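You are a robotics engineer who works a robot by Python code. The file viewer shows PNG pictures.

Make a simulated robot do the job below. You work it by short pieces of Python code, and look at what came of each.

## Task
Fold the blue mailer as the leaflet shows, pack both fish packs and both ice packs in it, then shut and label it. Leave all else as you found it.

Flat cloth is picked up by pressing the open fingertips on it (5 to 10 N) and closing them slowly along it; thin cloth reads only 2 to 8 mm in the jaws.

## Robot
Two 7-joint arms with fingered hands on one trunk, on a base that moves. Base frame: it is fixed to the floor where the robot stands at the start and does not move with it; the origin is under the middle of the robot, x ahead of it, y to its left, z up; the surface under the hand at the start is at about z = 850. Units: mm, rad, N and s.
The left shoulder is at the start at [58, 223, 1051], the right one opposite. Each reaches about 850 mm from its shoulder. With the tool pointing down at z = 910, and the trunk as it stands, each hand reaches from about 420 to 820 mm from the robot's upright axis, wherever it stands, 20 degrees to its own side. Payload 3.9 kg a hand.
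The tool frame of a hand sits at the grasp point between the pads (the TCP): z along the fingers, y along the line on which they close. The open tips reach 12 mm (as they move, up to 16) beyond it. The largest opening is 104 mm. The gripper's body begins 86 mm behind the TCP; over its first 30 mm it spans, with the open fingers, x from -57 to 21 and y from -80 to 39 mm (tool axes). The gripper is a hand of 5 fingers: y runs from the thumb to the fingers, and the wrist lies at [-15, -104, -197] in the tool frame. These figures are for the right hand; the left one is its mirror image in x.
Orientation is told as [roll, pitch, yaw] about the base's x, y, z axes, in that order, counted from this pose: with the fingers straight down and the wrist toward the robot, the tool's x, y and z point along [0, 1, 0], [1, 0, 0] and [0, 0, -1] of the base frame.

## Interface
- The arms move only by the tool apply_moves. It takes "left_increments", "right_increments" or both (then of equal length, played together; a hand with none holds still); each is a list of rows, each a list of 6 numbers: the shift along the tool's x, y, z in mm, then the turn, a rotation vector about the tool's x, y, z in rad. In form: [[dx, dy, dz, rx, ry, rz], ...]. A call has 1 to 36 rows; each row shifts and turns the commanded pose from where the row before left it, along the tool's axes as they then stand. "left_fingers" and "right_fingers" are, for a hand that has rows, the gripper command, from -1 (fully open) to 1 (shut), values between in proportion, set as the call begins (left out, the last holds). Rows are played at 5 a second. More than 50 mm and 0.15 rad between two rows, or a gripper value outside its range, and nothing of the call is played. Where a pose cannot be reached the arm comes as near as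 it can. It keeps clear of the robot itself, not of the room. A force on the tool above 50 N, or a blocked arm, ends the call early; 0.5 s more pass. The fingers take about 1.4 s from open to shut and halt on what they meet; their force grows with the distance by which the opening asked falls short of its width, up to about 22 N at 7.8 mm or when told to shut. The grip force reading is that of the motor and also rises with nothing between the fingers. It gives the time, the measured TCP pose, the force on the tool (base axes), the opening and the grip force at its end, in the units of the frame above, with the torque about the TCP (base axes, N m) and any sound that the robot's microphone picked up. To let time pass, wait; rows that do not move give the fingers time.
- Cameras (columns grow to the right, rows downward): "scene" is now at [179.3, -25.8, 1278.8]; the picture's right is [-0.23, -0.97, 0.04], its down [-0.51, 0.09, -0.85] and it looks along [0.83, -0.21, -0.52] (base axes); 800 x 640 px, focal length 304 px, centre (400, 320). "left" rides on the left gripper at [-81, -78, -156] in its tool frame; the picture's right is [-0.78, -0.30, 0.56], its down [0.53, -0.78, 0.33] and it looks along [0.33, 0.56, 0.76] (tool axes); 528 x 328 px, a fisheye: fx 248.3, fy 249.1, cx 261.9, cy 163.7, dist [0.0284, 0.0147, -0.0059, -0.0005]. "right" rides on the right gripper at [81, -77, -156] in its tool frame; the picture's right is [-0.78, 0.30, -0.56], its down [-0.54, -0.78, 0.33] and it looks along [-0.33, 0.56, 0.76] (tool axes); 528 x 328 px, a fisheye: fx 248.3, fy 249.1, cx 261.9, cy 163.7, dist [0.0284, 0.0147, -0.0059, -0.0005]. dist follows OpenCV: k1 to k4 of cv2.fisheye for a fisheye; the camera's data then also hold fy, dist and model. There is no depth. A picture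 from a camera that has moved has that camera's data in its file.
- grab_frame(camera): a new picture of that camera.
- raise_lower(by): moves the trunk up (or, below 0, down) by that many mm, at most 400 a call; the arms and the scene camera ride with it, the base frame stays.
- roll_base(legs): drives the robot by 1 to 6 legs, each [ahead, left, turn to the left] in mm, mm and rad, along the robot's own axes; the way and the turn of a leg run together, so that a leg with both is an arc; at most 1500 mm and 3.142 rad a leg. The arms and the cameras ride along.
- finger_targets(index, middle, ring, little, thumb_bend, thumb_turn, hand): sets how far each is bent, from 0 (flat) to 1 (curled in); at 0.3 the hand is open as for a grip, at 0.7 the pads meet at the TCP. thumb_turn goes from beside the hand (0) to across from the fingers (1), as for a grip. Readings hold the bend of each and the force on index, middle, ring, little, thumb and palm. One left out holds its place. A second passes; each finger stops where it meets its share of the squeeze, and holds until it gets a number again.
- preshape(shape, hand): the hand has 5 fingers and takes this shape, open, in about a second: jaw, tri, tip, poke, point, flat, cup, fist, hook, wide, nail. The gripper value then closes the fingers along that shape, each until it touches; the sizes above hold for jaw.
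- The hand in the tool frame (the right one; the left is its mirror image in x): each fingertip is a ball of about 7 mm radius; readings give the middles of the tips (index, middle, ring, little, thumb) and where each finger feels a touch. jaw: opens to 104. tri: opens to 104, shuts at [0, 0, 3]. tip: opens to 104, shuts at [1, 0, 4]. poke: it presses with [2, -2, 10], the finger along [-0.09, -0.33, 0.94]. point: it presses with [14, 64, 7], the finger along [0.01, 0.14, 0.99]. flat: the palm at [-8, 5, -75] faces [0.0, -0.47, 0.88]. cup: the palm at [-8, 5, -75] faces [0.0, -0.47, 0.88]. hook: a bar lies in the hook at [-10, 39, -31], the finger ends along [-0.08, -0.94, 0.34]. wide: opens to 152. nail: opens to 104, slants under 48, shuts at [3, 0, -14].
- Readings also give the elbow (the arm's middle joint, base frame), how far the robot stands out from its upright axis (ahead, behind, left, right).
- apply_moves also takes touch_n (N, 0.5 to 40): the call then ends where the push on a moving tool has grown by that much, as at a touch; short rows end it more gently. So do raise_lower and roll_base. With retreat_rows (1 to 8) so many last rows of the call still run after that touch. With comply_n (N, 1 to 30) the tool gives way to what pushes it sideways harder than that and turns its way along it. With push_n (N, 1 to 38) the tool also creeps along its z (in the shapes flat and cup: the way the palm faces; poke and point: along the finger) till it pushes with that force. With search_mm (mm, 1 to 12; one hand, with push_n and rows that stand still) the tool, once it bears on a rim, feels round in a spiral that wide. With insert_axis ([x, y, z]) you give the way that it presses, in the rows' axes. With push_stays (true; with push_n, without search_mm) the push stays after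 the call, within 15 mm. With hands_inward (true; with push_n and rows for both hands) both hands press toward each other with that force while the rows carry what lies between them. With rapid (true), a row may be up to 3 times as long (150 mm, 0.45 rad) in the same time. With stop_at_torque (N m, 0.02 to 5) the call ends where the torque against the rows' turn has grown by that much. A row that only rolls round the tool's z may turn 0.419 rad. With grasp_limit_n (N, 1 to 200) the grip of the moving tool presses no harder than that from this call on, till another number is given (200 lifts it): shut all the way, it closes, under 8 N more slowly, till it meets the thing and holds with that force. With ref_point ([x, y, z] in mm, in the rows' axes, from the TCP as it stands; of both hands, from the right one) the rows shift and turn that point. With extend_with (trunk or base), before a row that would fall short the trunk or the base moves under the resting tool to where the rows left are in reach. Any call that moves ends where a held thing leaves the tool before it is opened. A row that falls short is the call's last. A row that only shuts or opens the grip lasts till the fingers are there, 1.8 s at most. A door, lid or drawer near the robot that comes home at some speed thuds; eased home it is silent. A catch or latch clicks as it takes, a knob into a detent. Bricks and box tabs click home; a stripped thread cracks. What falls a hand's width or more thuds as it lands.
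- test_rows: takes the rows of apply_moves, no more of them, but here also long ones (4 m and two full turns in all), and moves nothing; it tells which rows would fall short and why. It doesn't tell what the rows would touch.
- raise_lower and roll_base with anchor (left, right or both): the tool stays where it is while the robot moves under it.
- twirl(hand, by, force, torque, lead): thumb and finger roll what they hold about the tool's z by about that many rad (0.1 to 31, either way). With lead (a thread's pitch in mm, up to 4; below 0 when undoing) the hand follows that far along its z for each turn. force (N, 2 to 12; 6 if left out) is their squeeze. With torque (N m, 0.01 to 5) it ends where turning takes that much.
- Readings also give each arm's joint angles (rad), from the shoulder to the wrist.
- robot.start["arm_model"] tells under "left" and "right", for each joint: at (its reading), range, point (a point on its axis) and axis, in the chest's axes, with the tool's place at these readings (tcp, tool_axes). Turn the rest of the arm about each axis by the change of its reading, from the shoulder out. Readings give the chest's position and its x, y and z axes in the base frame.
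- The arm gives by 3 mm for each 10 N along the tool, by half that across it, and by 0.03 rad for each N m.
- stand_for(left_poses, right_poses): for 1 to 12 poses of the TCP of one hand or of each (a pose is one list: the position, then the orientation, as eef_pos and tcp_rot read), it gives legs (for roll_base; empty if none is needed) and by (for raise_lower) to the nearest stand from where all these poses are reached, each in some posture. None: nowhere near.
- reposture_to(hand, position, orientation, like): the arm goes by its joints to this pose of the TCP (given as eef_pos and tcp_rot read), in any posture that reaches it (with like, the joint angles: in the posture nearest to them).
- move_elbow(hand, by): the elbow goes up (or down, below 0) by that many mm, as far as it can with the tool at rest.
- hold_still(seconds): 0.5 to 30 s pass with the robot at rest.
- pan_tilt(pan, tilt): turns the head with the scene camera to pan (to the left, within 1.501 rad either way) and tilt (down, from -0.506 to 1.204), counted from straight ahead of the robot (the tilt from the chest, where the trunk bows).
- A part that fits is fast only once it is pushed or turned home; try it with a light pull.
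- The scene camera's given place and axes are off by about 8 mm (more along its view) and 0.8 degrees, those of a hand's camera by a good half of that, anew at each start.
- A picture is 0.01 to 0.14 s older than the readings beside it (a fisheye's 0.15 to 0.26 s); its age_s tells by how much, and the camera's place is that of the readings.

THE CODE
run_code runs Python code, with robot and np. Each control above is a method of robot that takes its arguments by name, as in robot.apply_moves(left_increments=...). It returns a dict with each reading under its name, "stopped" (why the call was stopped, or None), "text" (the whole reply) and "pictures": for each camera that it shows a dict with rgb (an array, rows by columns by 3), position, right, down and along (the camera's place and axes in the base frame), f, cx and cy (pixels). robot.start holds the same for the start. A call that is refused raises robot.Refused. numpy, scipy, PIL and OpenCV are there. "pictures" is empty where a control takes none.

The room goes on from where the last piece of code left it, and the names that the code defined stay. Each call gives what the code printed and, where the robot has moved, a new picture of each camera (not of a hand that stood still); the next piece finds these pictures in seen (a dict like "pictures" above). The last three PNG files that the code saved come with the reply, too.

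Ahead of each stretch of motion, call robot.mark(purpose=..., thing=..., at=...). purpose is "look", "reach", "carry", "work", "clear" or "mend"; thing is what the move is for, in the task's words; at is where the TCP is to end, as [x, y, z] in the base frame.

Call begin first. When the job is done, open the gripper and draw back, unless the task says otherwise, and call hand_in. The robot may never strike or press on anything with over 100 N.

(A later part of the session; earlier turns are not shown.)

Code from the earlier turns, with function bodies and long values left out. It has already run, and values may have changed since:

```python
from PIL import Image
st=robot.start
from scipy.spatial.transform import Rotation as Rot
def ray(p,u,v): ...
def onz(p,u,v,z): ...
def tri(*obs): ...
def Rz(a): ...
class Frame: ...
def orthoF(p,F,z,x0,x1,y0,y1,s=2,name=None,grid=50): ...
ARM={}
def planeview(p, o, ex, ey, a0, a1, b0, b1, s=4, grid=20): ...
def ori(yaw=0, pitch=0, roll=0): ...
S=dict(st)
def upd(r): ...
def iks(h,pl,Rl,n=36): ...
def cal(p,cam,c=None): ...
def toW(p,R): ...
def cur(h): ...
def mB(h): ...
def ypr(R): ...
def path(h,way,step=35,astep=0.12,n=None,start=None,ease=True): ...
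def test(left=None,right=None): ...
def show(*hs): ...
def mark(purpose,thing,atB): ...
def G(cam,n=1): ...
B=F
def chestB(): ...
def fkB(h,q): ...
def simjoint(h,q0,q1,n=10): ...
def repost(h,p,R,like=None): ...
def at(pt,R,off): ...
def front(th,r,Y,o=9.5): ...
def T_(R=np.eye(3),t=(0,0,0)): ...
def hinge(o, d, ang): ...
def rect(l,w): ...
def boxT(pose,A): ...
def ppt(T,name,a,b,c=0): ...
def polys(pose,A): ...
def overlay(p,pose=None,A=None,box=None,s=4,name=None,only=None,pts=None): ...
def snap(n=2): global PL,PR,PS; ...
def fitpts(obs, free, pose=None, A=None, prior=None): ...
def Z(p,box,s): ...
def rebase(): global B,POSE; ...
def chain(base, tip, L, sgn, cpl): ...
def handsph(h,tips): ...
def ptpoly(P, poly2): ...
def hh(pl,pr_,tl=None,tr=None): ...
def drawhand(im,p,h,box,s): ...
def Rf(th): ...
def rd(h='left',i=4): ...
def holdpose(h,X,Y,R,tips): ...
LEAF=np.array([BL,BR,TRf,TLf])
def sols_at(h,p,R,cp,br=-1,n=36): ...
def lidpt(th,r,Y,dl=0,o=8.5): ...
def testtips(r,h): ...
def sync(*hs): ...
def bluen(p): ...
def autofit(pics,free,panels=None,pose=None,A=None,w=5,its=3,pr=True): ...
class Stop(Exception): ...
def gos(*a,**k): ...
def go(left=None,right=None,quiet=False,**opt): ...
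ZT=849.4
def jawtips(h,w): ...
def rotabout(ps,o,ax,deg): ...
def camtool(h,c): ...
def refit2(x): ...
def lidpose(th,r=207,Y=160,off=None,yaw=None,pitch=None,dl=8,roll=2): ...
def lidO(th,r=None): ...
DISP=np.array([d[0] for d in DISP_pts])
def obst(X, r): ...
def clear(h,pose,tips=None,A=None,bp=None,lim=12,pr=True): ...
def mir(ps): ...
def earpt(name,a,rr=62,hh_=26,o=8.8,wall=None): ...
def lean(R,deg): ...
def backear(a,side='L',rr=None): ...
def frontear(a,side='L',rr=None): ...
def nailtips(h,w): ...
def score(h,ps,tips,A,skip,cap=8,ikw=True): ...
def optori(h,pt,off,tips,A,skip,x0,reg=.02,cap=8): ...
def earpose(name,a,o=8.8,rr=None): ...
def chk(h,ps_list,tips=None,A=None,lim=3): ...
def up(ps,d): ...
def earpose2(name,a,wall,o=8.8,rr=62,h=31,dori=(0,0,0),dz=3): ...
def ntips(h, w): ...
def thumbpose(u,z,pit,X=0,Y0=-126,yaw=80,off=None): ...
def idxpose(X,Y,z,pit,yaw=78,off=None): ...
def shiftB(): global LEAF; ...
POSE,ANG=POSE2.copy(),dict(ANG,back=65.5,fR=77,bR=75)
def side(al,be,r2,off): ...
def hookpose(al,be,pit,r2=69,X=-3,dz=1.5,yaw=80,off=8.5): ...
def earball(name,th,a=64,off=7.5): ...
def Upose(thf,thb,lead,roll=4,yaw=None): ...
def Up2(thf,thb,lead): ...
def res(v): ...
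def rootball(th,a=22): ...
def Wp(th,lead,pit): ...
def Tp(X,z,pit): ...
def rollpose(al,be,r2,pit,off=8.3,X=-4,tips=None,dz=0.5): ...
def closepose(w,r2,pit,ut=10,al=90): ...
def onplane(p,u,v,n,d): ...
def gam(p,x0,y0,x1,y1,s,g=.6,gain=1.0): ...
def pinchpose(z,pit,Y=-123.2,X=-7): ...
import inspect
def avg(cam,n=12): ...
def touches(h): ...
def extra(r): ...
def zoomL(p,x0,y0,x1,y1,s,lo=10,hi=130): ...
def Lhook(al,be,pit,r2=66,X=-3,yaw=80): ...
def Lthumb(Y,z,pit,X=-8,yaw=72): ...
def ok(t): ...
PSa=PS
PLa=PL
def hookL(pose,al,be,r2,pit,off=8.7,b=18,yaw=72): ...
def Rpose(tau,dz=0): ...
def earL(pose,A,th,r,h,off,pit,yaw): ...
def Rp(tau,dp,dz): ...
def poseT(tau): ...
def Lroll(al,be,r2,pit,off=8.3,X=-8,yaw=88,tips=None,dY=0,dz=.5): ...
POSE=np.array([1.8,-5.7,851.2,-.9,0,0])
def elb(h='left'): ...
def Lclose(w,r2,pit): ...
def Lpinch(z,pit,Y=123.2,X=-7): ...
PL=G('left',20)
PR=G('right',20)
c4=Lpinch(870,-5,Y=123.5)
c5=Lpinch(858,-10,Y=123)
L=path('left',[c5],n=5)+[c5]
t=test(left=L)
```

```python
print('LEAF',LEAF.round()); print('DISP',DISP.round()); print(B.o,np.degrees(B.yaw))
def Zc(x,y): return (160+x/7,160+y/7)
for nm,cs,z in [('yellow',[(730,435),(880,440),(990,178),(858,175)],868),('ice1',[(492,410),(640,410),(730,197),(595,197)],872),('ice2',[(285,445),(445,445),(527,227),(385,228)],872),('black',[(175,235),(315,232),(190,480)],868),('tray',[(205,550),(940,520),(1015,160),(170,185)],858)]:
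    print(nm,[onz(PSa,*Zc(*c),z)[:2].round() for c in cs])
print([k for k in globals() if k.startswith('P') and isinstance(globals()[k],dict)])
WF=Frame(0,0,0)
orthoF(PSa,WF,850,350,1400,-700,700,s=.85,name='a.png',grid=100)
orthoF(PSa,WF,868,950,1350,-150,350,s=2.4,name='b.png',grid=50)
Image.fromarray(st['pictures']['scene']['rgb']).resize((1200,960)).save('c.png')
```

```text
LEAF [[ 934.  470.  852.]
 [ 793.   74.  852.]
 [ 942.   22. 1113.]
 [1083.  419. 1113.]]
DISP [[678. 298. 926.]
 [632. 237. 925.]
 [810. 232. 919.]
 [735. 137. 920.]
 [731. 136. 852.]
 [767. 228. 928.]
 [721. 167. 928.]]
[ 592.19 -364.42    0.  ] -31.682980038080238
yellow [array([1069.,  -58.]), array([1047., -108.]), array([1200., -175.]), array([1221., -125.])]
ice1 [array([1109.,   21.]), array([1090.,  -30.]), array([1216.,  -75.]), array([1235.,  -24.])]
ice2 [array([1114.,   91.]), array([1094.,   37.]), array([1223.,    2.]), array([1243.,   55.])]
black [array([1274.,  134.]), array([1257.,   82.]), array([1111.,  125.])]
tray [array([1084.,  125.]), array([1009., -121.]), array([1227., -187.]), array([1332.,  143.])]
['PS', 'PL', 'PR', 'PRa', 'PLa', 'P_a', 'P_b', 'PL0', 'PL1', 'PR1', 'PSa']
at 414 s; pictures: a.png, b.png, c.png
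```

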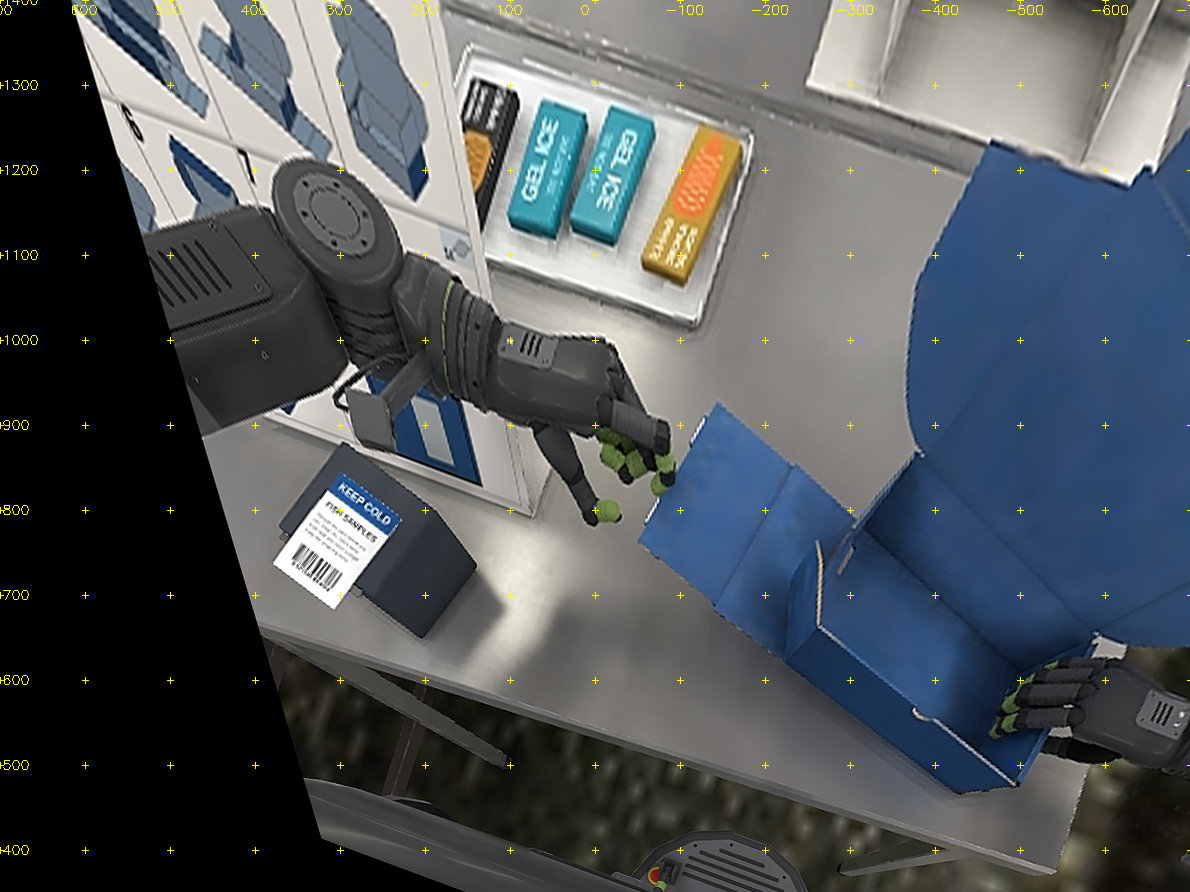

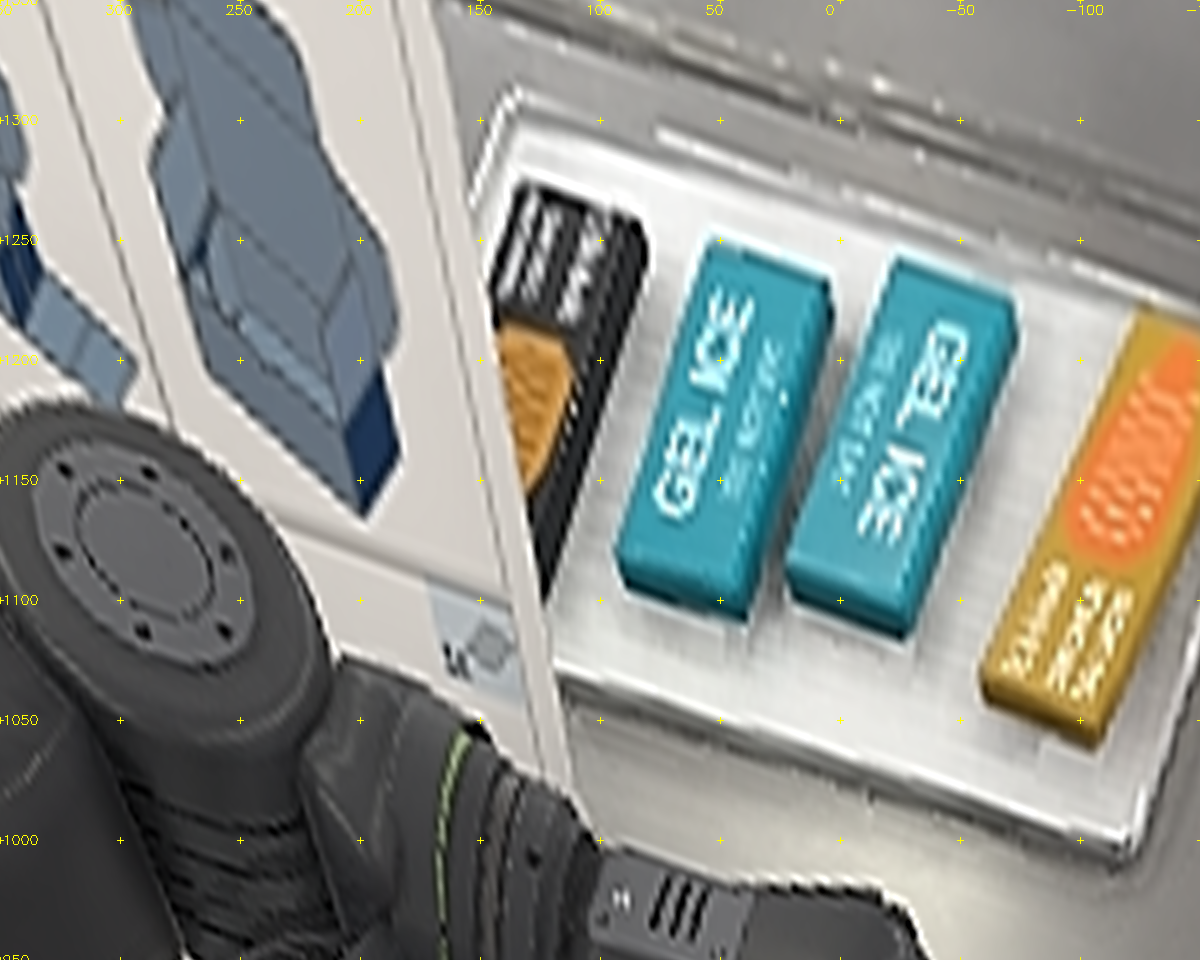

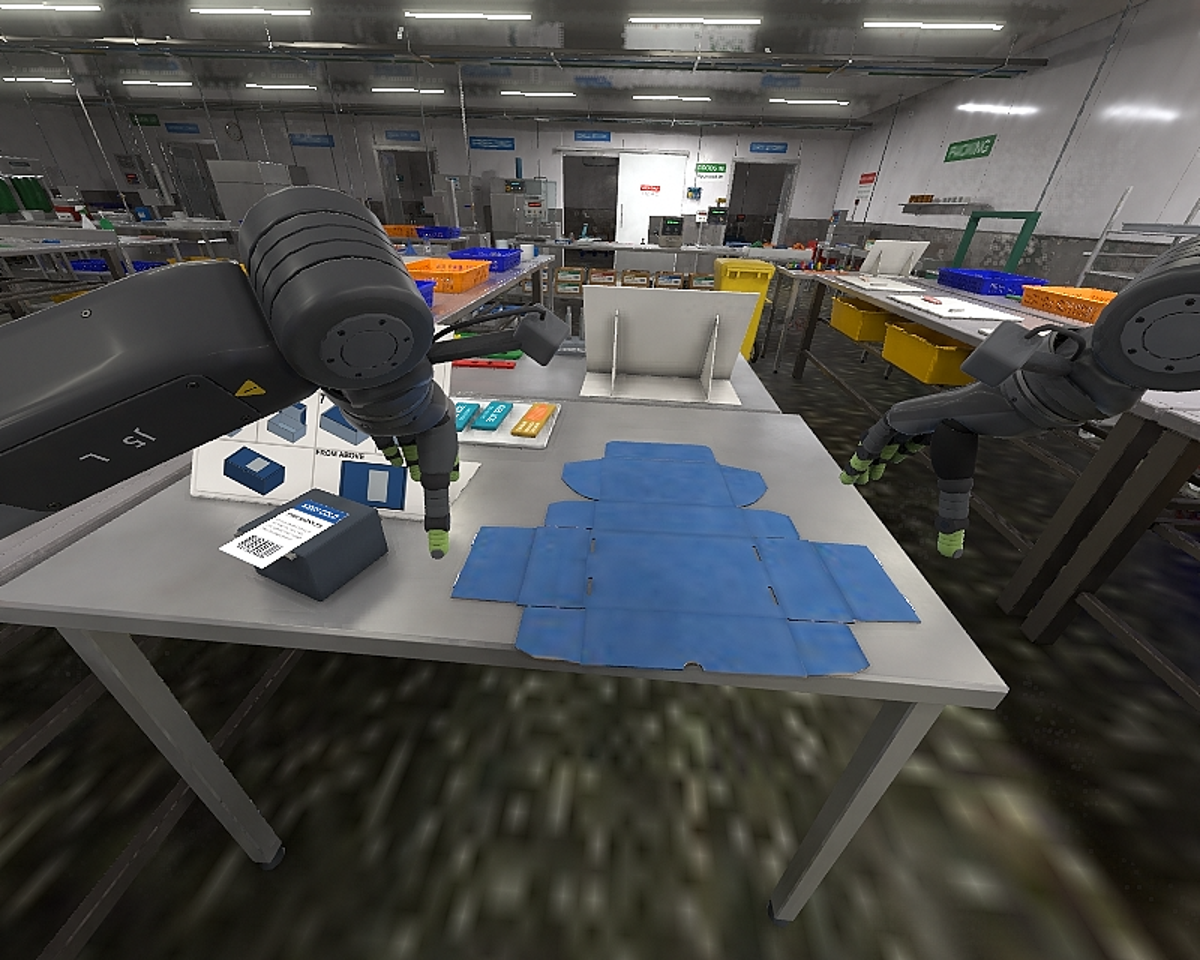

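```python
print(ARM['right']); print(st['chest position'],st['trunk travel left (down, up)'],st['stands out'])
cp,C=chestB(); print('shoulders W',[B.w(cp+C@ARM[h]['S']).round() for h in('left','right')])
PS=G('scene',10)
e=[onz(PS,u,v,ZT) for u,v in [(200,438),(400,428),(610,416)]]; print(np.round(e))
d=e[0]-e[2]; print(np.degrees(np.arctan2(d[1],d[0]))-90)
Image.fromarray(gam(PR,0,0,528,328,2.2,.6)).save('a.png'); Image.fromarray(gam(PLa,0,0,528,328,2.2,.6)).save('b.png'); Image.fromarray(gam(PS,0,400,800,640,1.5,.6)).save('c.png')
```

```text
{'at': array([ 0.19,  2.06,  0.27,  1.91,  1.84, -1.07,  0.48]), 'rng': array([[-1.15,  2.97],
       [-0.4 ,  2.57],
       [-2.57,  2.57],
       [ 0.03,  2.51],
       [-2.86,  2.86],
       [-2.01,  2.01],
       [-3.  ,  3.  ]]), 'pt': array([[  38.2, -151.9,    0.7],
       [  38.2, -221.4,    0.8],
       [  29.5, -308.2,   46. ],
       [  27.2, -508.3,  159.8],
       [ 116.9, -484.8,  194. ],
       [ 298.3, -401.1,  242.4],
       [ 338.4, -401.1,  204.7]]), 'ax': array([[-0.  , -1.  ,  0.  ],
       [-0.98,  0.  , -0.19],
       [-0.09, -0.88,  0.46],
       [-0.42,  0.45,  0.79],
       [ 0.88,  0.41,  0.24],
       [ 0.32, -0.89,  0.34],
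       [ 0.73, -0.  , -0.69]]), 'tcp': array([ 434.4, -386.3,   65.5]), 'Rt': array([[-0.  ,  0.99,  0.17],
       [ 1.  ,  0.  , -0.  ],
       [-0.  ,  0.17, -0.99]]), 'S': array([  38.2, -221.4,    0.8]), 'W': array([ 298.3, -401.1,  242.4]), 'wt': array([ -15.06, -104.47, -197.22]), 'q4g': array([0.03, 0.05, 0.06, 0.07, 0.08, 0.1 , 0.11, 0.12, 0.13, 0.15, 0.16, 0.17, 0.18, 0.2 , 0.21, 0.22, 0.23, 0.25, 0.26, 0.27, 0.28, 0.3 , 0.31, 0.32, 0.33, 0.35, 0.36, 0.37, 0.38, 0.4 , 0.41, 0.42, 0.43, 0.45, 0.46, 0.47, 0.48, 0.5 , 0.51, 0.52,
       0.53, 0.55, 0.56, 0.57, 0.58, 0.6 , 0.61, 0.62, 0.63, 0.65, 0.66, 0.67, 0.68, 0.69, 0.71, 0.72, 0.73, 0.74, 0.76, 0.77, 0.78, 0.79, 0.81, 0.82, 0.83, 0.84, 0.86, 0.87, 0.88, 0.89, 0.91, 0.92, 0.93, 0.94, 0.96, 0.97, 0.98, 0.99, 1.01, 1.02,
       1.03, 1.04, 1.06, 1.07, 1.08, 1.09, 1.11, 1.12, 1.13, 1.14, 1.16, 1.17, 1.18, 1.19, 1.21, 1.22, 1.23, 1.24, 1.26, 1.27, 1.28, 1.29, 1.31, 1.32, 1.33, 1.34, 1.36, 1.37, 1.38, 1.39, 1.4 , 1.42, 1.43, 1.44, 1.45, 1.47, 1.48, 1.49, 1.5 , 1.52,
       1.53, 1.54, 1.55, 1.57, 1.58, 1.59, 1.6 , 1.62, 1.63, 1.64, 1.65, 1.67, 1.68, 1.69, 1.7 , 1.72, 1.73, 1.74, 1.75, 1.77, 1.78, 1.79, 1.8 , 1.82, 1.83, 1.84, 1.85, 1.87, 1.88, 1.89, 1.9 , 1.92, 1.93, 1.94, 1.95, 1.97, 1.98, 1.99, 2.  , 2.02,
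       2.03, 2.04, 2.05, 2.06, 2.08, 2.09, 2.1 , 2.11, 2.13, 2.14, 2.15, 2.16, 2.18, 2.19, 2.2 , 2.21, 2.23, 2.24, 2.25, 2.26, 2.28, 2.29, 2.3 , 2.31, 2.33, 2.34, 2.35, 2.36, 2.38, 2.39, 2.4 , 2.41, 2.43, 2.44, 2.45, 2.46, 2.48, 2.49, 2.5 , 2.51]), 'dg': array([630.53, 630.7 , 630.84, 630.96, 631.06, 631.13, 631.17, 631.2 , 631.19, 631.17, 631.12, 631.04, 630.94, 630.82, 630.67, 630.49, 630.3 , 630.07, 629.83, 629.56, 629.26, 628.94, 628.6 , 628.23, 627.84, 627.42, 626.98, 626.51, 626.02, 625.51,
       624.97, 624.41, 623.82, 623.21, 622.57, 621.92, 621.23, 620.53, 619.79, 619.04, 618.26, 617.46, 616.63, 615.78, 614.9 , 614.01, 613.08, 612.14, 611.17, 610.18, 609.16, 608.12, 607.05, 605.97, 604.86, 603.72, 602.56, 601.38, 600.18, 598.95,
       597.7 , 596.43, 595.13, 593.81, 592.47, 591.1 , 589.71, 588.3 , 586.86, 585.41, 583.93, 582.43, 580.9 , 579.35, 577.78, 576.19, 574.58, 572.94, 571.28, 569.6 , 567.9 , 566.17, 564.43, 562.66, 560.87, 559.06, 557.22, 555.37, 553.49, 551.59,
       549.67, 547.73, 545.77, 543.79, 541.78, 539.76, 537.71, 535.65, 533.56, 531.45, 529.32, 527.17, 525.  , 522.81, 520.6 , 518.37, 516.12, 513.85, 511.56, 509.26, 506.93, 504.58, 502.21, 499.82, 497.41, 494.99, 492.54, 490.08, 487.6 , 485.09,
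       482.57, 480.03, 477.48, 474.9 , 472.3 , 469.69, 467.06, 464.41, 461.75, 459.06, 456.36, 453.64, 450.9 , 448.15, 445.37, 442.58, 439.78, 436.95, 434.11, 431.26, 428.38, 425.49, 422.59, 419.67, 416.73, 413.77, 410.8 , 407.82, 404.81, 401.8 ,
       398.76, 395.71, 392.65, 389.57, 386.48, 383.37, 380.25, 377.11, 373.96, 370.79, 367.61, 364.42, 361.21, 357.98, 354.75, 351.5 , 348.24, 344.96, 341.67, 338.37, 335.05, 331.73, 328.38, 325.03, 321.67, 318.29, 314.9 , 311.5 , 308.08, 304.66,
       301.22, 297.78, 294.32, 290.85, 287.37, 283.88, 280.37, 276.86, 273.34, 269.81, 266.26, 262.71, 259.15, 255.58, 252.  , 248.41, 244.81, 241.2 , 237.58, 233.96])}
[20.0, -2.5, 1056.2] [-175.0, 216.0] [622.0, 424.0, 383.0, 589.0]
shoulders W [array([ 355.,   80., 1160.]), array([ 200., -339., 1160.])]
[[ 572.  100.  849.]
 [ 476. -204.  849.]
 [ 373. -536.  849.]]
-17.42529835594631
at 414 s; pictures: a.png, b.png, c.png
```

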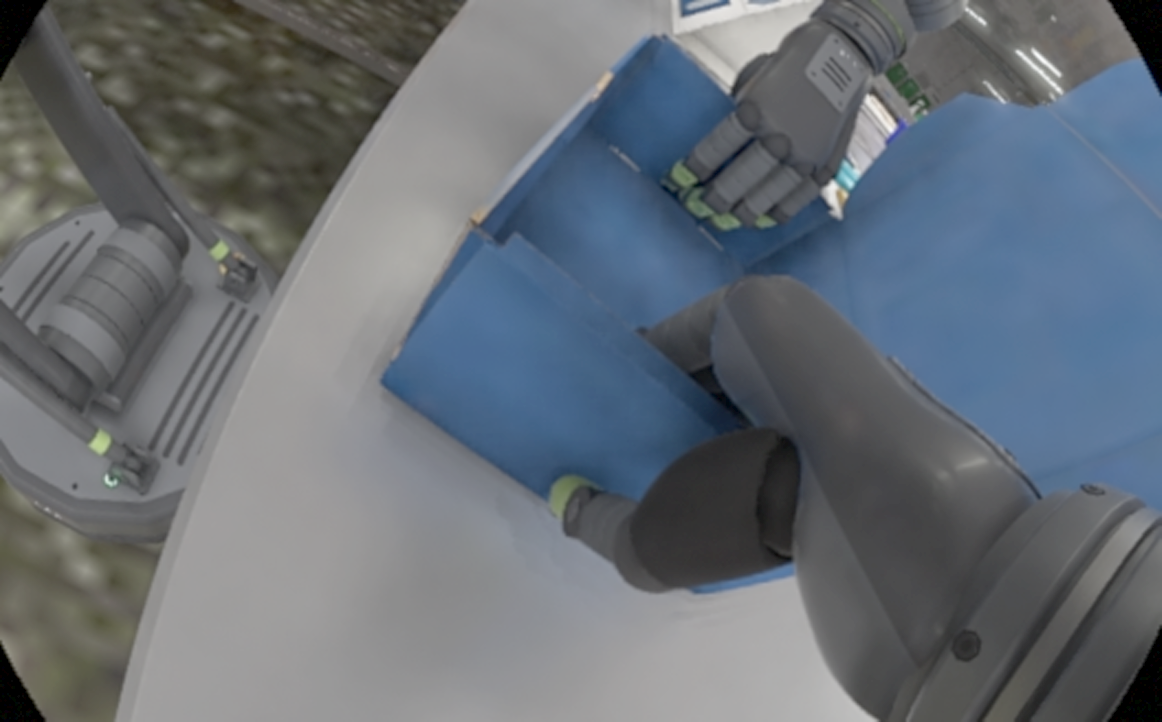

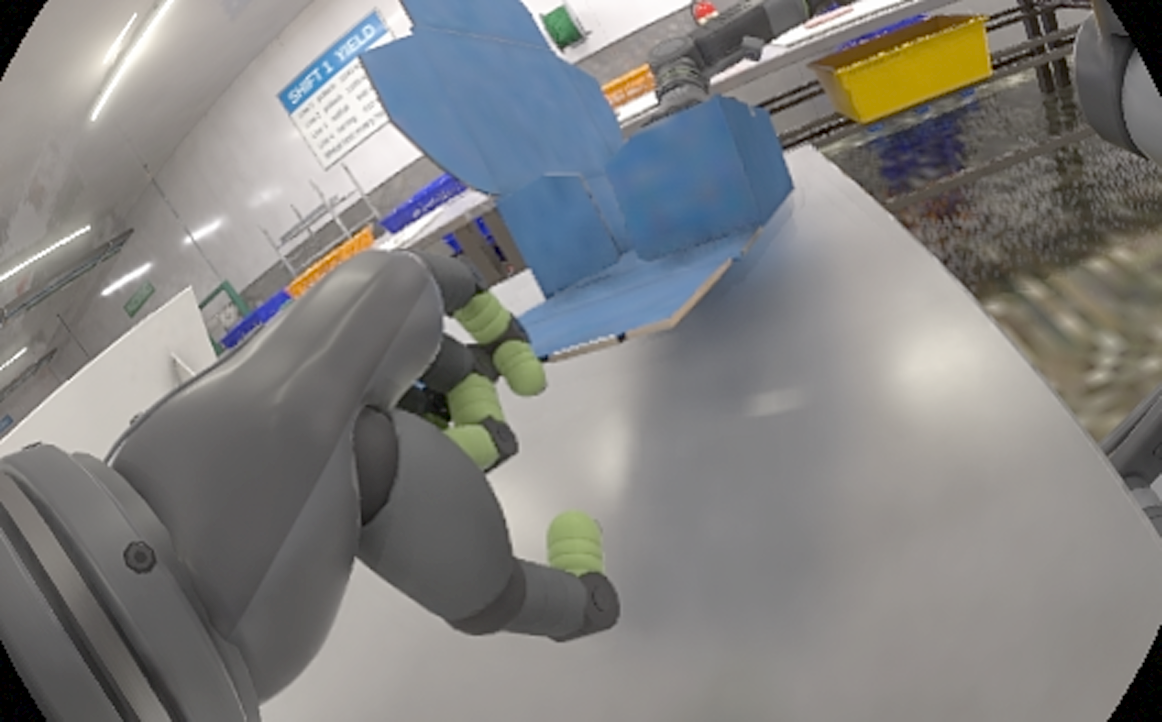

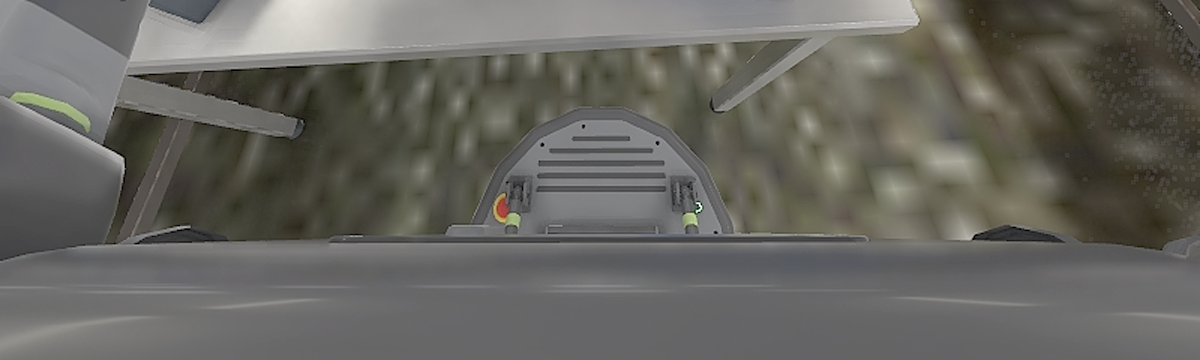

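```python
x0,y0,th0=S['robot x, y, heading']; RF=Frame(x0,y0,th0)
TF=Frame(373,-536,np.radians(-17.4))
def inR(p,u,v,ys=(150,100,50,0)):
    o=RF.l(np.array(p['position'])); d=ray(p,u,v)@RF.R
    return [tuple((o+d*(y-o[1])/d[1]).round()[[0,2]]) for y in ys]
print(RF.l(np.array(PLa['position'])).round())
for u,v in [(489,25),(492,45),(505,63),(526,72),(497,0),(500,205),(526,175)]: print((u,v),np.array(inR(PLa,u,v)).tolist())
def camfrom(ref,refpose,pose):
    # camera record for another pose of the same hand (world poses)
    q=dict(ref); M=pose[1]@refpose[1].T
    q['position']=pose[0]+M@(np.array(ref['position'])-refpose[0])
    for k in('right','down','along'): q[k]=M@np.array(ref[k])
    return q
refp=toW(*mB('left')); PLn=G('left',1)
B1=Frame(593.56,-358.6,np.radians(-30.783))
for nm,p,y,uv in [('jaw',(-27.1,266.8,1002.9),(-63.9,31.6,-14.2),[(462,5),(472,45),(478,58),(505,58),(498,80),(500,100),(520,118)]),('ear',(-44.5,51.3,915.8),(-95.2,41.2,3.6),[(463,10),(468,35),(482,55),(510,60),(527,58)])]:
    c=camfrom(PLn,refp,(B1.w(np.array(p)),B1.R@ori(*y))); print(nm,RF.l(c['position']).round())
    for u,v in uv: print('  ',(u,v),np.array(inR(c,u,v,(150,100,50,0,-100))).tolist())
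print('robot in TF',TF.l(np.array([x0,y0,0])).round(),np.degrees(th0-TF.yaw),'box',TF.l(B.o).round(),np.degrees(B.yaw-TF.yaw)); print(TF.l(LEAF).round()); print(TF.l(DISP).round())
for u,v in [(400,558),(400,565)]:
    o=RF.l(np.array(PS['position'])); d=ray(PS,u,v)@RF.R; print(o.round(),[(o+d*(z-o[2])/d[2]).round().tolist() for z in(1250,1200,1100,1000,850)])
print('base front',RF.l(onz(PS,397,471,250)).round(),RF.l(onz(PS,397,471,150)).round(),'leg feet',TF.l(onz(PS,478,472,0)).round(),TF.l(onz(PS,200,487,0)).round())
```

```text
[ 331.  328. 1039.]
(489, 25) [[210.0, 988.0], [176.0, 973.0], [142.0, 959.0], [108.0, 945.0]]
(492, 45) [[211.0, 973.0], [177.0, 954.0], [143.0, 935.0], [109.0, 917.0]]
(505, 63) [[200.0, 955.0], [164.0, 932.0], [127.0, 908.0], [90.0, 885.0]]
(526, 72) [[178.0, 942.0], [135.0, 914.0], [92.0, 887.0], [49.0, 860.0]]
(497, 0) [[197.0, 1004.0], [159.0, 994.0], [122.0, 984.0], [84.0, 974.0]]
(500, 205) [[203.0, 797.0], [167.0, 730.0], [132.0, 662.0], [96.0, 594.0]]
(526, 175) [[172.0, 828.0], [127.0, 769.0], [82.0, 710.0], [37.0, 651.0]]
jaw [ 344.  294. 1108.]
   (462, 5) [[253.0, 1090.0], [222.0, 1084.0], [191.0, 1078.0], [159.0, 1072.0], [96.0, 1059.0]]
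   (472, 45) [[253.0, 1066.0], [221.0, 1051.0], [189.0, 1037.0], [158.0, 1022.0], [95.0, 993.0]]
   (478, 58) [[250.0, 1057.0], [217.0, 1039.0], [185.0, 1022.0], [152.0, 1004.0], [87.0, 969.0]]
   (505, 58) [[228.0, 1052.0], [187.0, 1032.0], [147.0, 1013.0], [107.0, 993.0], [26.0, 954.0]]
   (498, 80) [[236.0, 1039.0], [198.0, 1015.0], [161.0, 991.0], [123.0, 967.0], [48.0, 919.0]]
   (500, 100) [[235.0, 1025.0], [197.0, 996.0], [160.0, 967.0], [122.0, 938.0], [47.0, 880.0]]
   (520, 118) [[216.0, 1005.0], [171.0, 970.0], [127.0, 934.0], [83.0, 898.0], [-6.0, 827.0]]
ear [321. 122. 979.]
   (463, 10) [[355.0, 986.0], [295.0, 974.0], [234.0, 961.0], [174.0, 949.0], [54.0, 923.0]]
   (468, 35) [[353.0, 990.0], [296.0, 971.0], [239.0, 953.0], [183.0, 934.0], [69.0, 897.0]]
   (482, 55) [[354.0, 994.0], [295.0, 968.0], [237.0, 943.0], [179.0, 917.0], [62.0, 866.0]]
   (510, 60) [[360.0, 998.0], [290.0, 965.0], [220.0, 931.0], [149.0, 897.0], [8.0, 829.0]]
   (527, 58) [[366.0, 1001.0], [285.0, 962.0], [204.0, 924.0], [124.0, 885.0], [-38.0, 808.0]]
robot in TF [-236.  361.    0.] -2.8254101681180597 box [158. 229.   0.] -14.282980038080238
[[ 234. 1128.  852.]
 [ 218.  707.  852.]
 [ 376.  703. 1113.]
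 [ 392. 1124. 1113.]]
[[ 42. 887. 926.]
 [ 16. 815. 925.]
 [187. 864. 919.]
 [144. 750. 920.]
 [140. 748. 852.]
 [148. 847. 928.]
 [122. 774. 928.]]
[  99.   -4. 1354.] [[93.0, -3.0, 1250.0], [90.0, -3.0, 1200.0], [84.0, -3.0, 1100.0], [78.0, -2.0, 1000.0], [69.0, -2.0, 850.0]]
[  99.   -4. 1354.] [[91.0, -3.0, 1250.0], [88.0, -3.0, 1200.0], [80.0, -3.0, 1100.0], [73.0, -2.0, 1000.0], [62.0, -2.0, 850.0]]
base front [259.  10. 250.] [274.  11. 150.] leg feet [39. 34.  0.] [  43. 1136.    0.]
at 414 s; pictures: none, as the robot has not moved
```

```python
BB=B
def setframe(F):
    global B,POSE
    o=F.l(B.w([POSE[0],POSE[1],0])); POSE=np.array([o[0],o[1],POSE[2],POSE[3]+np.degrees(B.yaw-F.yaw),POSE[4],POSE[5]]); B=F
setframe(TF); print(POSE.round(1))
PK={}
for nm,cs,z in [('yellow',[(730,435),(880,440),(990,178),(858,175)],868),('ice1',[(492,410),(640,410),(730,197),(595,197)],872),('ice2',[(285,445),(445,445),(527,227),(385,228)],872)]:
    Q=np.array([B.l(onz(PSa,*Zc(*c),z)) for c in cs]); d=(Q[2]+Q[3]-Q[0]-Q[1])/2; PK[nm]=np.r_[Q.mean(0)[:2],np.degrees(np.arctan2(d[1],d[0])),np.linalg.norm(d)]
PK['black']=np.array([578,880,0,163.]); print({k:v.round() for k,v in PK.items()})
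LF=B.l(LEAF)
def segs(a,b,r0,r1,n=10): u=np.linspace(0,1,n)[:,None]; return a*(1-u)+b*u,(r0*(1-u)+r1*u)[:,0]
def leafd(X,r):
    d=obst(X,r)[0]
    g=ptpoly(np.c_[X[:,0],X[:,2],X[:,1]-800],[(220,852),(385,852),(345,1050)])-r-3
    return np.minimum(d,g)
def boxd(X,r,pose=None,A=None,keys=('front','back','lid','tuck','dL','dR','oL','oR')):
    T,poly=boxT(POSE if pose is None else pose,ANG if A is None else A)
    return np.min([ptpoly((X-T[k][:3,3])@T[k][:3,:3],poly[k])-r-1 for k in keys],0)
def chest_at(ax,ay,th,z=1165,off=-19,tilt=2.4):
    Rr=Rz(np.radians(th)); return np.array([ax,ay,z])+Rr@[off,0,0],Rr@Rot.from_euler('y',np.radians(tilt)).as_matrix()
def armsols(h,ps,ch,n=36):
    cp,C=ch; return [(mg,q,C@el+cp) for mg,q,el in iks(h,C.T@(ps[0]-cp),C.T@ps[1],n)]
def armpts(h,ps,ch,el):
    Sh=ch[0]+ch[1]@ARM[h]['S']; W=ps[0]+ps[1]@ARM[h]['wt']; a,ra=segs(Sh,el,58,62); b,rb=segs(el,W,58,46); return np.vstack([a,b]),np.r_[ra,rb]
def gpose(nm,dx=-25,dyaw=0,pit=5,roll=-25,z=862):
    x,y,a,L=PK[nm]; R=Rz(np.radians(a+dyaw))@Rot.from_euler('y',np.radians(roll)).as_matrix()@ori(90,pit,0)
    return at((x+dx*np.cos(np.radians(a)),y+dx*np.sin(np.radians(a)),z),R,(3,0,3))
g=gpose('black'); print(g[0].round(),(g[0]+g[1]@ARM['right']['wt']).round(),ypr(g[1]).round())
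JR=jawtips('right',75); Ch,rh,nh=handsph('right',JR)
for ax,ay,th in [(-100,750,15),(-103,700,25),(-103,780,25),(-115,650,35),(-115,720,35),(-125,600,45),(-125,680,45)]:
    ch=chest_at(ax,ay,th); print((ax,ay,th),'shoulder',(ch[0]+ch[1]@ARM['right']['S']).round())
    for nm,kw in [('black',dict(dx=-30,dyaw=8,roll=-25,pit=7)),('ice2',dict(dx=-15,roll=-20)),('yellow',dict(dx=-15,roll=-15))]:
        g=gpose(nm,**kw); X=Ch@g[1].T+g[0]; so=[s for s in armsols('right',g,ch) if s[1][5]<0.3 and s[0]>.15]
        out=[]
        for mg,q,el in sorted(so,key=lambda s:s[2][2])[::2]:
            A_,r_=armpts('right',g,ch,el); out.append(f"z{el[2]:.0f}/y{el[1]:.0f}:m{mg:.1f} L{leafd(A_,r_).min():.0f} B{boxd(A_,r_).min():.0f}")
        print('   ',nm,'d',round(np.linalg.norm(g[0]+g[1]@ARM['right']['wt']-ch[0]-ch[1]@ARM['right']['S'])),'hand',round(leafd(X,rh).min()),' | '.join(out))
```

```text
[157.9 229.3 851.2 -14.3   0.    0. ]
{'yellow': array([601., 628.,  -6., 166.]), 'ice1': array([601., 722.,  -2., 135.]), 'ice2': array([585., 794.,   2., 134.]), 'black': array([578., 880.,   0., 163.])}
[554. 880. 866.] [ 489.  758. 1042.] [ 92.   5. -25.]
(-100, 750, 15) shoulder [ -24.  541. 1164.]
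    black d 580 hand 40 z977/y641:m0.3 L-27 B198 | z979/y662:m0.2 L-41 B208 | z985/y681:m0.2 L-56 B218 | z1003/y568:m0.6 L15 B121 | z1035/y544:m0.7 L25 B95 | z1074/y532:m0.7 L25 B83 | z1116/y534:m0.7 L19 B95
    ice2 d 577 hand 86 z978/y610:m0.4 L20 B168 | z981/y631:m0.3 L5 B188 | z988/y652:m0.2 L-10 B206 | z998/y672:m0.2 L-24 B217 | z1017/y514:m0.8 L70 B66 | z1053/y492:m0.9 L76 B43 | z1096/y484:m0.9 L75 B41 | z1139/y491:m0.5 L70 B68
    yellow d 578 hand 168 z980/y522:m0.5 L122 B78 | z983/y500:m0.5 L142 B58 | z989/y479:m0.6 L158 B39 | z999/y459:m0.7 L169 B22 | z1012/y442:m0.7 L178 B6 | z1028/y427:m0.8 L184 B-7 | z1047/y414:m0.9 L188 B-18 | z1067/y406:m0.9 L189 B-26 | z1088/y401:m0.9 L190 B-22 | z1110/y399:m0.7 L189 B-7 | z1131/y402:m0.5 L188 B11 | z1152/y408:m0.3 L185 B30 | z1181/y626:m0.3 L53 B172
(-103, 700, 25) shoulder [   8.  507. 1164.]
    black d 564 hand 40 z960/y623:m0.4 L-10 B173 | z963/y645:m0.3 L-26 B182 | z970/y667:m0.2 L-43 B192 | z989/y543:m0.7 L35 B93 | z1025/y517:m0.8 L42 B67 | z1069/y504:m0.9 L42 B57 | z1117/y507:m0.8 L36 B73 | z1162/y525:m0.3 L24 B109
    ice2 d 555 hand 86 z956/y592:m0.5 L36 B147 | z960/y617:m0.4 L18 B169 | z968/y641:m0.3 L-1 B182 | z980/y664:m0.2 L-19 B193 | z996/y684:m0.2 L-31 B204 | z1022/y468:m1.0 L90 B18 | z1069/y451:m1.0 L91 B5 | z1120/y452:m0.9 L87 B31 | z1168/y469:m0.4 L80 B76
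    yellow d 546 hand 168 z949/y501:m0.4 L140 B65 | z953/y474:m0.5 L165 B41 | z962/y448:m0.6 L180 B16 | z974/y423:m0.7 L191 B-9 | z991/y402:m0.8 L197 B-31 | z1011/y383:m0.9 L200 B-46 | z1034/y369:m1.0 L202 B-48 | z1059/y358:m1.1 L203 B-54 | z1086/y353:m1.0 L204 B-49 | z1113/y352:m0.8 L203 B-23 | z1139/y356:m0.6 L202 B-16 | z1165/y364:m0.4 L200 B-5 | z1197/y637:m0.3 L48 B184
(-103, 780, 25) shoulder [   8.  587. 1164.]
    black d 536 hand 40 z936/y665:m0.5 L-35 B219 | z939/y693:m0.4 L-57 B233 | z948/y720:m0.3 L-51 B246 | z961/y746:m0.2 L-50 B256 | z988/y545:m0.9 L34 B96 | z1036/y519:m1.1 L38 B69 | z1091/y511:m1.0 L36 B67 | z1147/y522:m0.6 L26 B101
    ice2 d 537 hand 86 z941/y638:m0.4 L4 B196 | z946/y666:m0.4 L-20 B220 | z955/y693:m0.3 L-40 B237 | z969/y718:m0.3 L-57 B249 | z987/y741:m0.2 L-53 B259 | z1008/y760:m0.2 L-45 B266 | z1036/y480:m1.1 L83 B30 | z1090/y468:m1.0 L82 B24 | z1146/y475:m0.6 L77 B62 | z1193/y769:m0.2 L-36 B273
    yellow d 551 hand 168 z954/y551:m0.3 L91 B103 | z956/y524:m0.4 L117 B82 | z963/y498:m0.5 L142 B59 | z975/y474:m0.6 L162 B36 | z990/y452:m0.7 L175 B15 | z1009/y433:m0.8 L183 B-2 | z1030/y417:m0.9 L188 B-16 | z1054/y405:m1.0 L190 B-26 | z1080/y398:m0.9 L191 B-28 | z1106/y395:m0.8 L191 B-12 | z1132/y397:m0.6 L189 B10 | z1158/y404:m0.3 L187 B31 | z1200/y663:m0.3 L31 B197
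(-115, 650, 35) shoulder [  28.  480. 1164.]
    black d 560 hand 40 z956/y611:m0.4 L-0 B155 | z960/y633:m0.4 L-17 B165 | z968/y655:m0.3 L-34 B175 | z980/y676:m0.2 L-51 B183 | z1000/y515:m0.9 L48 B63 | z1041/y496:m1.0 L53 B44 | z1089/y490:m1.0 L50 B48 | z1138/y501:m0.7 L41 B77 | z1182/y526:m0.3 L28 B114
    ice2 d 546 hand 86 z948/y579:m0.5 L46 B130 | z953/y605:m0.4 L28 B151 | z962/y630:m0.4 L7 B164 | z975/y653:m0.3 L-11 B176 | z992/y675:m0.2 L-25 B186 | z1013/y693:m0.2 L-39 B195 | z1039/y440:m1.1 L99 B-5 | z1091/y432:m1.1 L98 B2 | z1144/y441:m0.7 L93 B44 | z1190/y709:m0.2 L-39 B209 | z1211/y694:m0.2 L-24 B209
    yellow d 527 hand 168 z935/y487:m0.4 L154 B58 | z939/y457:m0.5 L178 B32 | z948/y428:m0.6 L192 B2 | z962/y402:m0.7 L200 B-27 | z980/y378:m0.8 L204 B-52 | z1002/y358:m0.9 L206 B-61 | z1026/y342:m1.0 L208 B-55 | z1054/y331:m1.1 L208 B-47 | z1083/y325:m1.1 L208 B-43 | z1112/y324:m0.9 L208 B-32 | z1141/y329:m0.7 L207 B-27 | z1169/y338:m0.5 L206 B-15 | z1196/y353:m0.2 L204 B8 | z1229/y616:m0.2 L74 B183
(-115, 720, 35) shoulder [  28.  550. 1164.]
    black d 530 hand 40 z932/y647:m0.5 L-19 B195 | z936/y674:m0.4 L-42 B207 | z945/y701:m0.3 L-55 B219 | z959/y727:m0.2 L-48 B228 | z977/y750:m0.2 L-56 B236 | z1006/y512:m1.1 L49 B63 | z1059/y495:m1.2 L50 B51 | z1117/y497:m0.9 L44 B70 | z1172/y518:m0.4 L32 B114 | z1212/y778:m0.2 L-37 B244
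    ice2 d 526 hand 86 z933/y619:m0.4 L20 B174 | z938/y648:m0.4 L-5 B197 | z948/y677:m0.3 L-29 B210 | z963/y703:m0.3 L-49 B222 | z982/y727:m0.3 L-54 B232 | z1005/y747:m0.2 L-46 B239 | z1030/y763:m0.2 L-54 B243 | z1058/y775:m0.2 L-53 B244 | z1088/y443:m1.1 L93 B8 | z1117/y445:m1.0 L91 B28 | z1146/y452:m0.7 L87 B54 | z1174/y463:m0.4 L83 B81 | z1222/y740:m0.2 L-20 B244
    yellow d 528 hand 168 z935/y530:m0.3 L110 B91 | z938/y500:m0.4 L140 B67 | z946/y471:m0.5 L166 B41 | z959/y444:m0.6 L183 B14 | z997/y398:m0.8 L198 B-34 | z1022/y381:m0.9 L200 B-48 | z1049/y368:m1.0 L202 B-49 | z1077/y360:m1.0 L202 B-51 | z1107/y357:m0.9 L202 B-27 | z1136/y360:m0.7 L201 B-13 | z1164/y368:m0.4 L199 B-2 | z1211/y662:m0.3 L37 B200 | z1252/y443:m0.2 L177 B108
(-125, 600, 45) shoulder [  45.  457. 1164.]
    black d 556 hand 40 z953/y580:m0.6 L22 B121 | z958/y559:m0.7 L34 B101 | z966/y539:m0.8 L44 B83 | z979/y521:m0.9 L51 B65 | z995/y506:m0.9 L55 B51 | z1014/y495:m1.0 L59 B41 | z1036/y486:m1.1 L60 B33 | z1085/y481:m1.1 L57 B36 | z1135/y491:m0.7 L49 B64 | z1181/y515:m0.3 L36 B101 | z1182/y722:m0.2 L-41 B196
    ice2 d 539 hand 86 z942/y544:m0.6 L70 B94 | z947/y518:m0.7 L83 B71 | z956/y494:m0.8 L92 B46 | z970/y473:m0.8 L97 B23 | z988/y454:m0.9 L101 B5 | z1009/y439:m1.0 L103 B-9 | z1033/y428:m1.1 L104 B-16 | z1059/y421:m1.2 L104 B-17 | z1086/y418:m1.2 L103 B-4 | z1114/y421:m1.0 L101 B16 | z1142/y427:m0.7 L99 B37 | z1168/y438:m0.5 L96 B60 | z1193/y453:m0.2 L91 B82 | z1196/y700:m0.3 L-33 B196
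    yellow d 512 hand 168 z924/y476:m0.4 L165 B49 | z928/y444:m0.5 L187 B24 | z937/y414:m0.6 L199 B-6 | z952/y386:m0.7 L205 B-38 | z970/y361:m0.8 L208 B-58 | z993/y339:m0.9 L209 B-48 | z1020/y323:m1.0 L210 B-57 | z1048/y311:m1.1 L210 B-59 | z1079/y305:m1.1 L210 B-50 | z1110/y304:m1.0 L210 B-44 | z1141/y308:m0.9 L210 B-39 | z1171/y318:m0.4 L209 B-25 | z1215/y633:m0.4 L57 B175 | z1262/y404:m0.2 L194 B76
(-125, 680, 45) shoulder [  45.  537. 1164.]
    black d 519 hand 40 z924/y642:m0.6 L-14 B187 | z929/y671:m0.5 L-38 B198 | z939/y699:m0.4 L-58 B209 | z954/y725:m0.3 L-47 B219 | z974/y749:m0.2 L-56 B226 | z997/y770:m0.2 L-47 B231 | z1025/y491:m1.2 L59 B47 | z1083/y483:m1.2 L56 B48 | z1144/y494:m0.7 L46 B84 | z1172/y507:m0.4 L40 B106 | z1196/y791:m0.2 L-40 B233 | z1220/y776:m0.2 L-34 B233
    ice2 d 512 hand 86 z923/y584:m0.5 L50 B142 | z928/y554:m0.6 L69 B115 | z938/y525:m0.7 L82 B87 | z953/y499:m0.8 L91 B58 | z973/y476:m0.9 L95 B31 | z997/y457:m1.0 L99 B10 | z1023/y443:m1.1 L100 B1 | z1053/y434:m1.1 L100 B-3 | z1083/y430:m1.1 L99 B3 | z1115/y431:m1.1 L97 B23 | z1145/y438:m0.7 L94 B48 | z1175/y450:m0.4 L90 B76 | z1207/y758:m0.3 L-28 B233
    yellow d 510 hand 168 z923/y526:m0.3 L115 B92 | z925/y494:m0.4 L145 B67 | z934/y462:m0.5 L172 B39 | z965/y406:m0.7 L198 B-23 | z1013/y364:m0.9 L205 B-54 | z1042/y350:m1.0 L206 B-62 | z1073/y341:m1.1 L206 B-57 | z1104/y338:m0.9 L206 B-32 | z1135/y341:m0.8 L206 B-26 | z1166/y349:m0.3 L204 B-14 | z1195/y362:m0.2 L201 B13 | z1243/y642:m0.3 L66 B201 | z1261/y430:m0.3 L185 B103 | z1282/y490:m0.3 L164 B155
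at 414 s; pictures: none, as the robot has not moved
```

```python
mark('look','room to the left, for the stand at the tray',mB('left')[0])
r=upd(robot.pan_tilt(pan=1.05,tilt=0.75)); print(r['stopped']); PSl=G('scene',6)
orthoF(PSl,TF,850,-700,800,400,2000,s=.7,name='a.png',grid=100)
```

```text
None
at 415 s; pictures: scene, a.png
```

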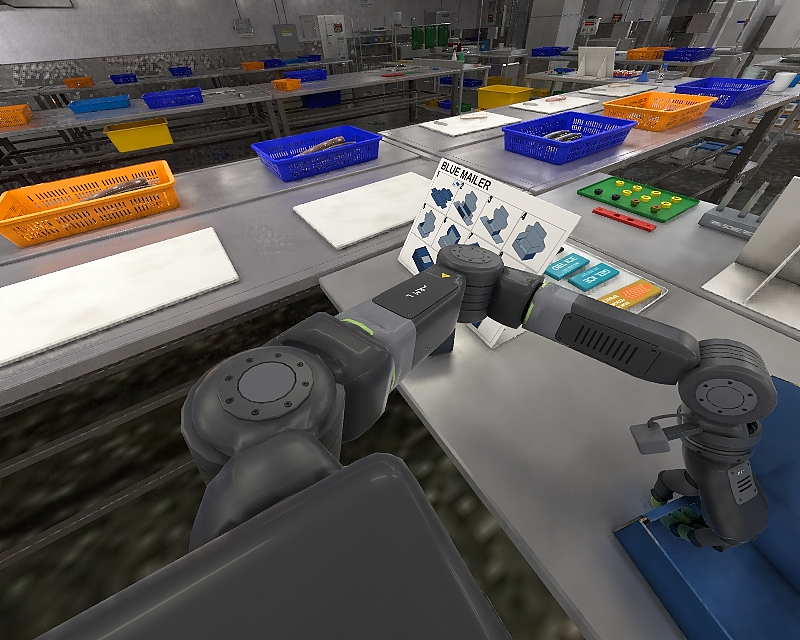

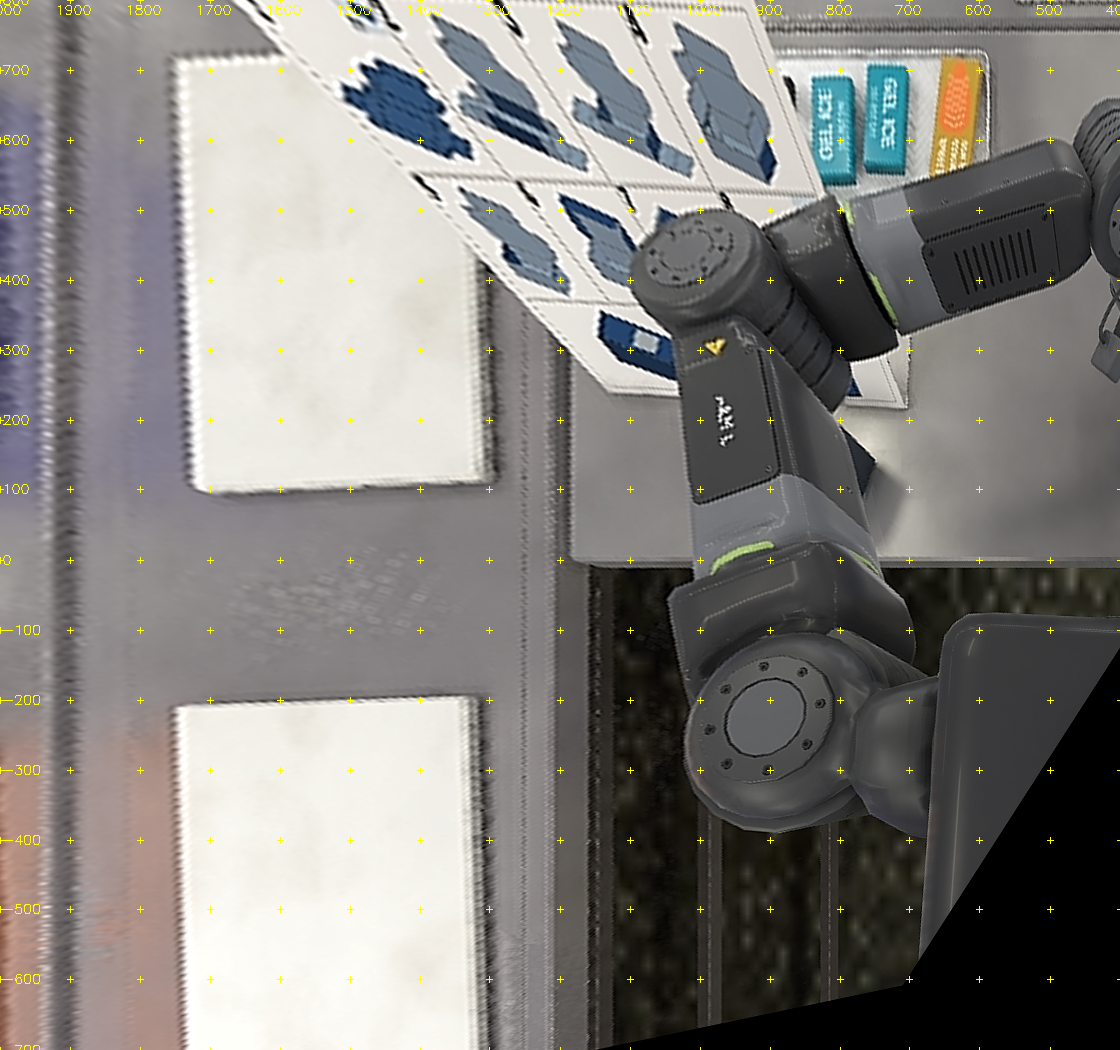

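```python
def inbox(ps,pose=None):
    pose=POSE if pose is None else pose; Rb=Rz(np.radians(pose[3])); return (Rb@ps[0]+[pose[0],pose[1],0],Rb@ps[1])
def tobox(ps,pose=None):
    pose=POSE if pose is None else pose; Rb=Rz(np.radians(pose[3])); return (Rb.T@(ps[0]-[pose[0],pose[1],0]),Rb.T@ps[1])
NEW=np.array([255,195,851.2,-32,0,0.])
lp=[inbox(Lpinch(872,-8)),inbox(Lpinch(900,-3)),inbox(Lpinch(955,4)),(np.array([140,450,1010.]),ori(-100,10,0)),(np.array([100,590,1030.]),ori(-100,15,0))]
L0=[inbox(Lpinch(867,-9.5)),inbox(Lpinch(868,-9.3))]
L=L0+path('left',lp,step=36,start=L0[-1])
rb=tobox(mB('right')); rb=rotabout(rb,rb[0],(1,0,0),4); rb=up(rb,0)
r0=inbox(rb); r1=inbox(rb,NEW)
Rr=[cur('right')]*4+path('right',[r0],n=2)
Rr+=path('right',[r1],start=r0,n=len(L)-len(Rr)); print(len(L),len(Rr),r1[0].round(),ypr(r1[1]).round())
chk('left',L[:7],tips=jawtips('left',38),lim=1)
t=test(left=L,right=Rr)
if ok(t):
    mark('carry','mailer, to its packing place',r1[0])
    r=go(left=L,right=Rr,left_fingers=1-38/52); print(elb('left'),elb('right'))
    r=upd(robot.pan_tilt(pan=0,tilt=0.85)); snap(8)
    P2,A2=autofit([PS,PR],['x','y','yaw','lid','tuck'],None,NEW,ANG,w=8,its=4)
    overlay(PS,P2,A2,box=(280,80,660,400),s=3.2,name='a.png'); Image.fromarray(gam(PL,0,0,528,328,2.2,.6)).save('b.png')
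```

```text
13 13 [181.  94. 875.] [62. 11.  0.]
  chk left 0 {'oL/thenar': -3, 'sL/thenar': -3}
  chk left 1 {'oL/thenar': -2, 'sL/thenar': -2}
every row is in reach
left fingertips at the last pose, as now bent (base frame): [[635.0, -9.0, 1029.0], [649.0, -18.0, 1031.0], [663.0, -27.0, 1033.0], [678.0, -30.0, 1044.0], [647.0, 5.0, 1025.0]]
right fingertips at the last pose, as now bent (base frame): [[578.0, -488.0, 875.0], [590.0, -500.0, 876.0], [600.0, -512.0, 878.0], [610.0, -523.0, 889.0], [569.0, -505.0, 871.0]]
t 418.6 stopped: None
left pos [ 100.7  589.8 1028.6] ypr [-99.7  15.    0.5] err [ 0.7 -0.2 -1.4] 0.6 F [-0.7 -0.1  0.2] w 38.5 ff [0.1, 0.0, 0.0, 0.1, 0.1, 0.1] q [ 1.24  1.41 -1.03  2.    2.4  -1.32 -1.14]
right pos [180.8  95.  875.9] ypr [62.5 10.5 -0.1] err [-0.1  1.   1. ] 0.4 F [-0.3  0.6  0.6] w 12.9 ff [11.4, 2.6, 2.5, 0.1, 16.5, 0.0] q [ 0.64  1.16 -0.7   1.88  1.76 -0.93 -0.76]
[-110.  897. 1142.] [-146. -166. 1049.]
autofit 167 med 0.65 {'x': 253.1, 'y': 200.6, 'yaw': -30.6, 'lid': 6.4, 'tuck': -20.3}
at 420 s; pictures: scene, right, left, a.png, b.png
```

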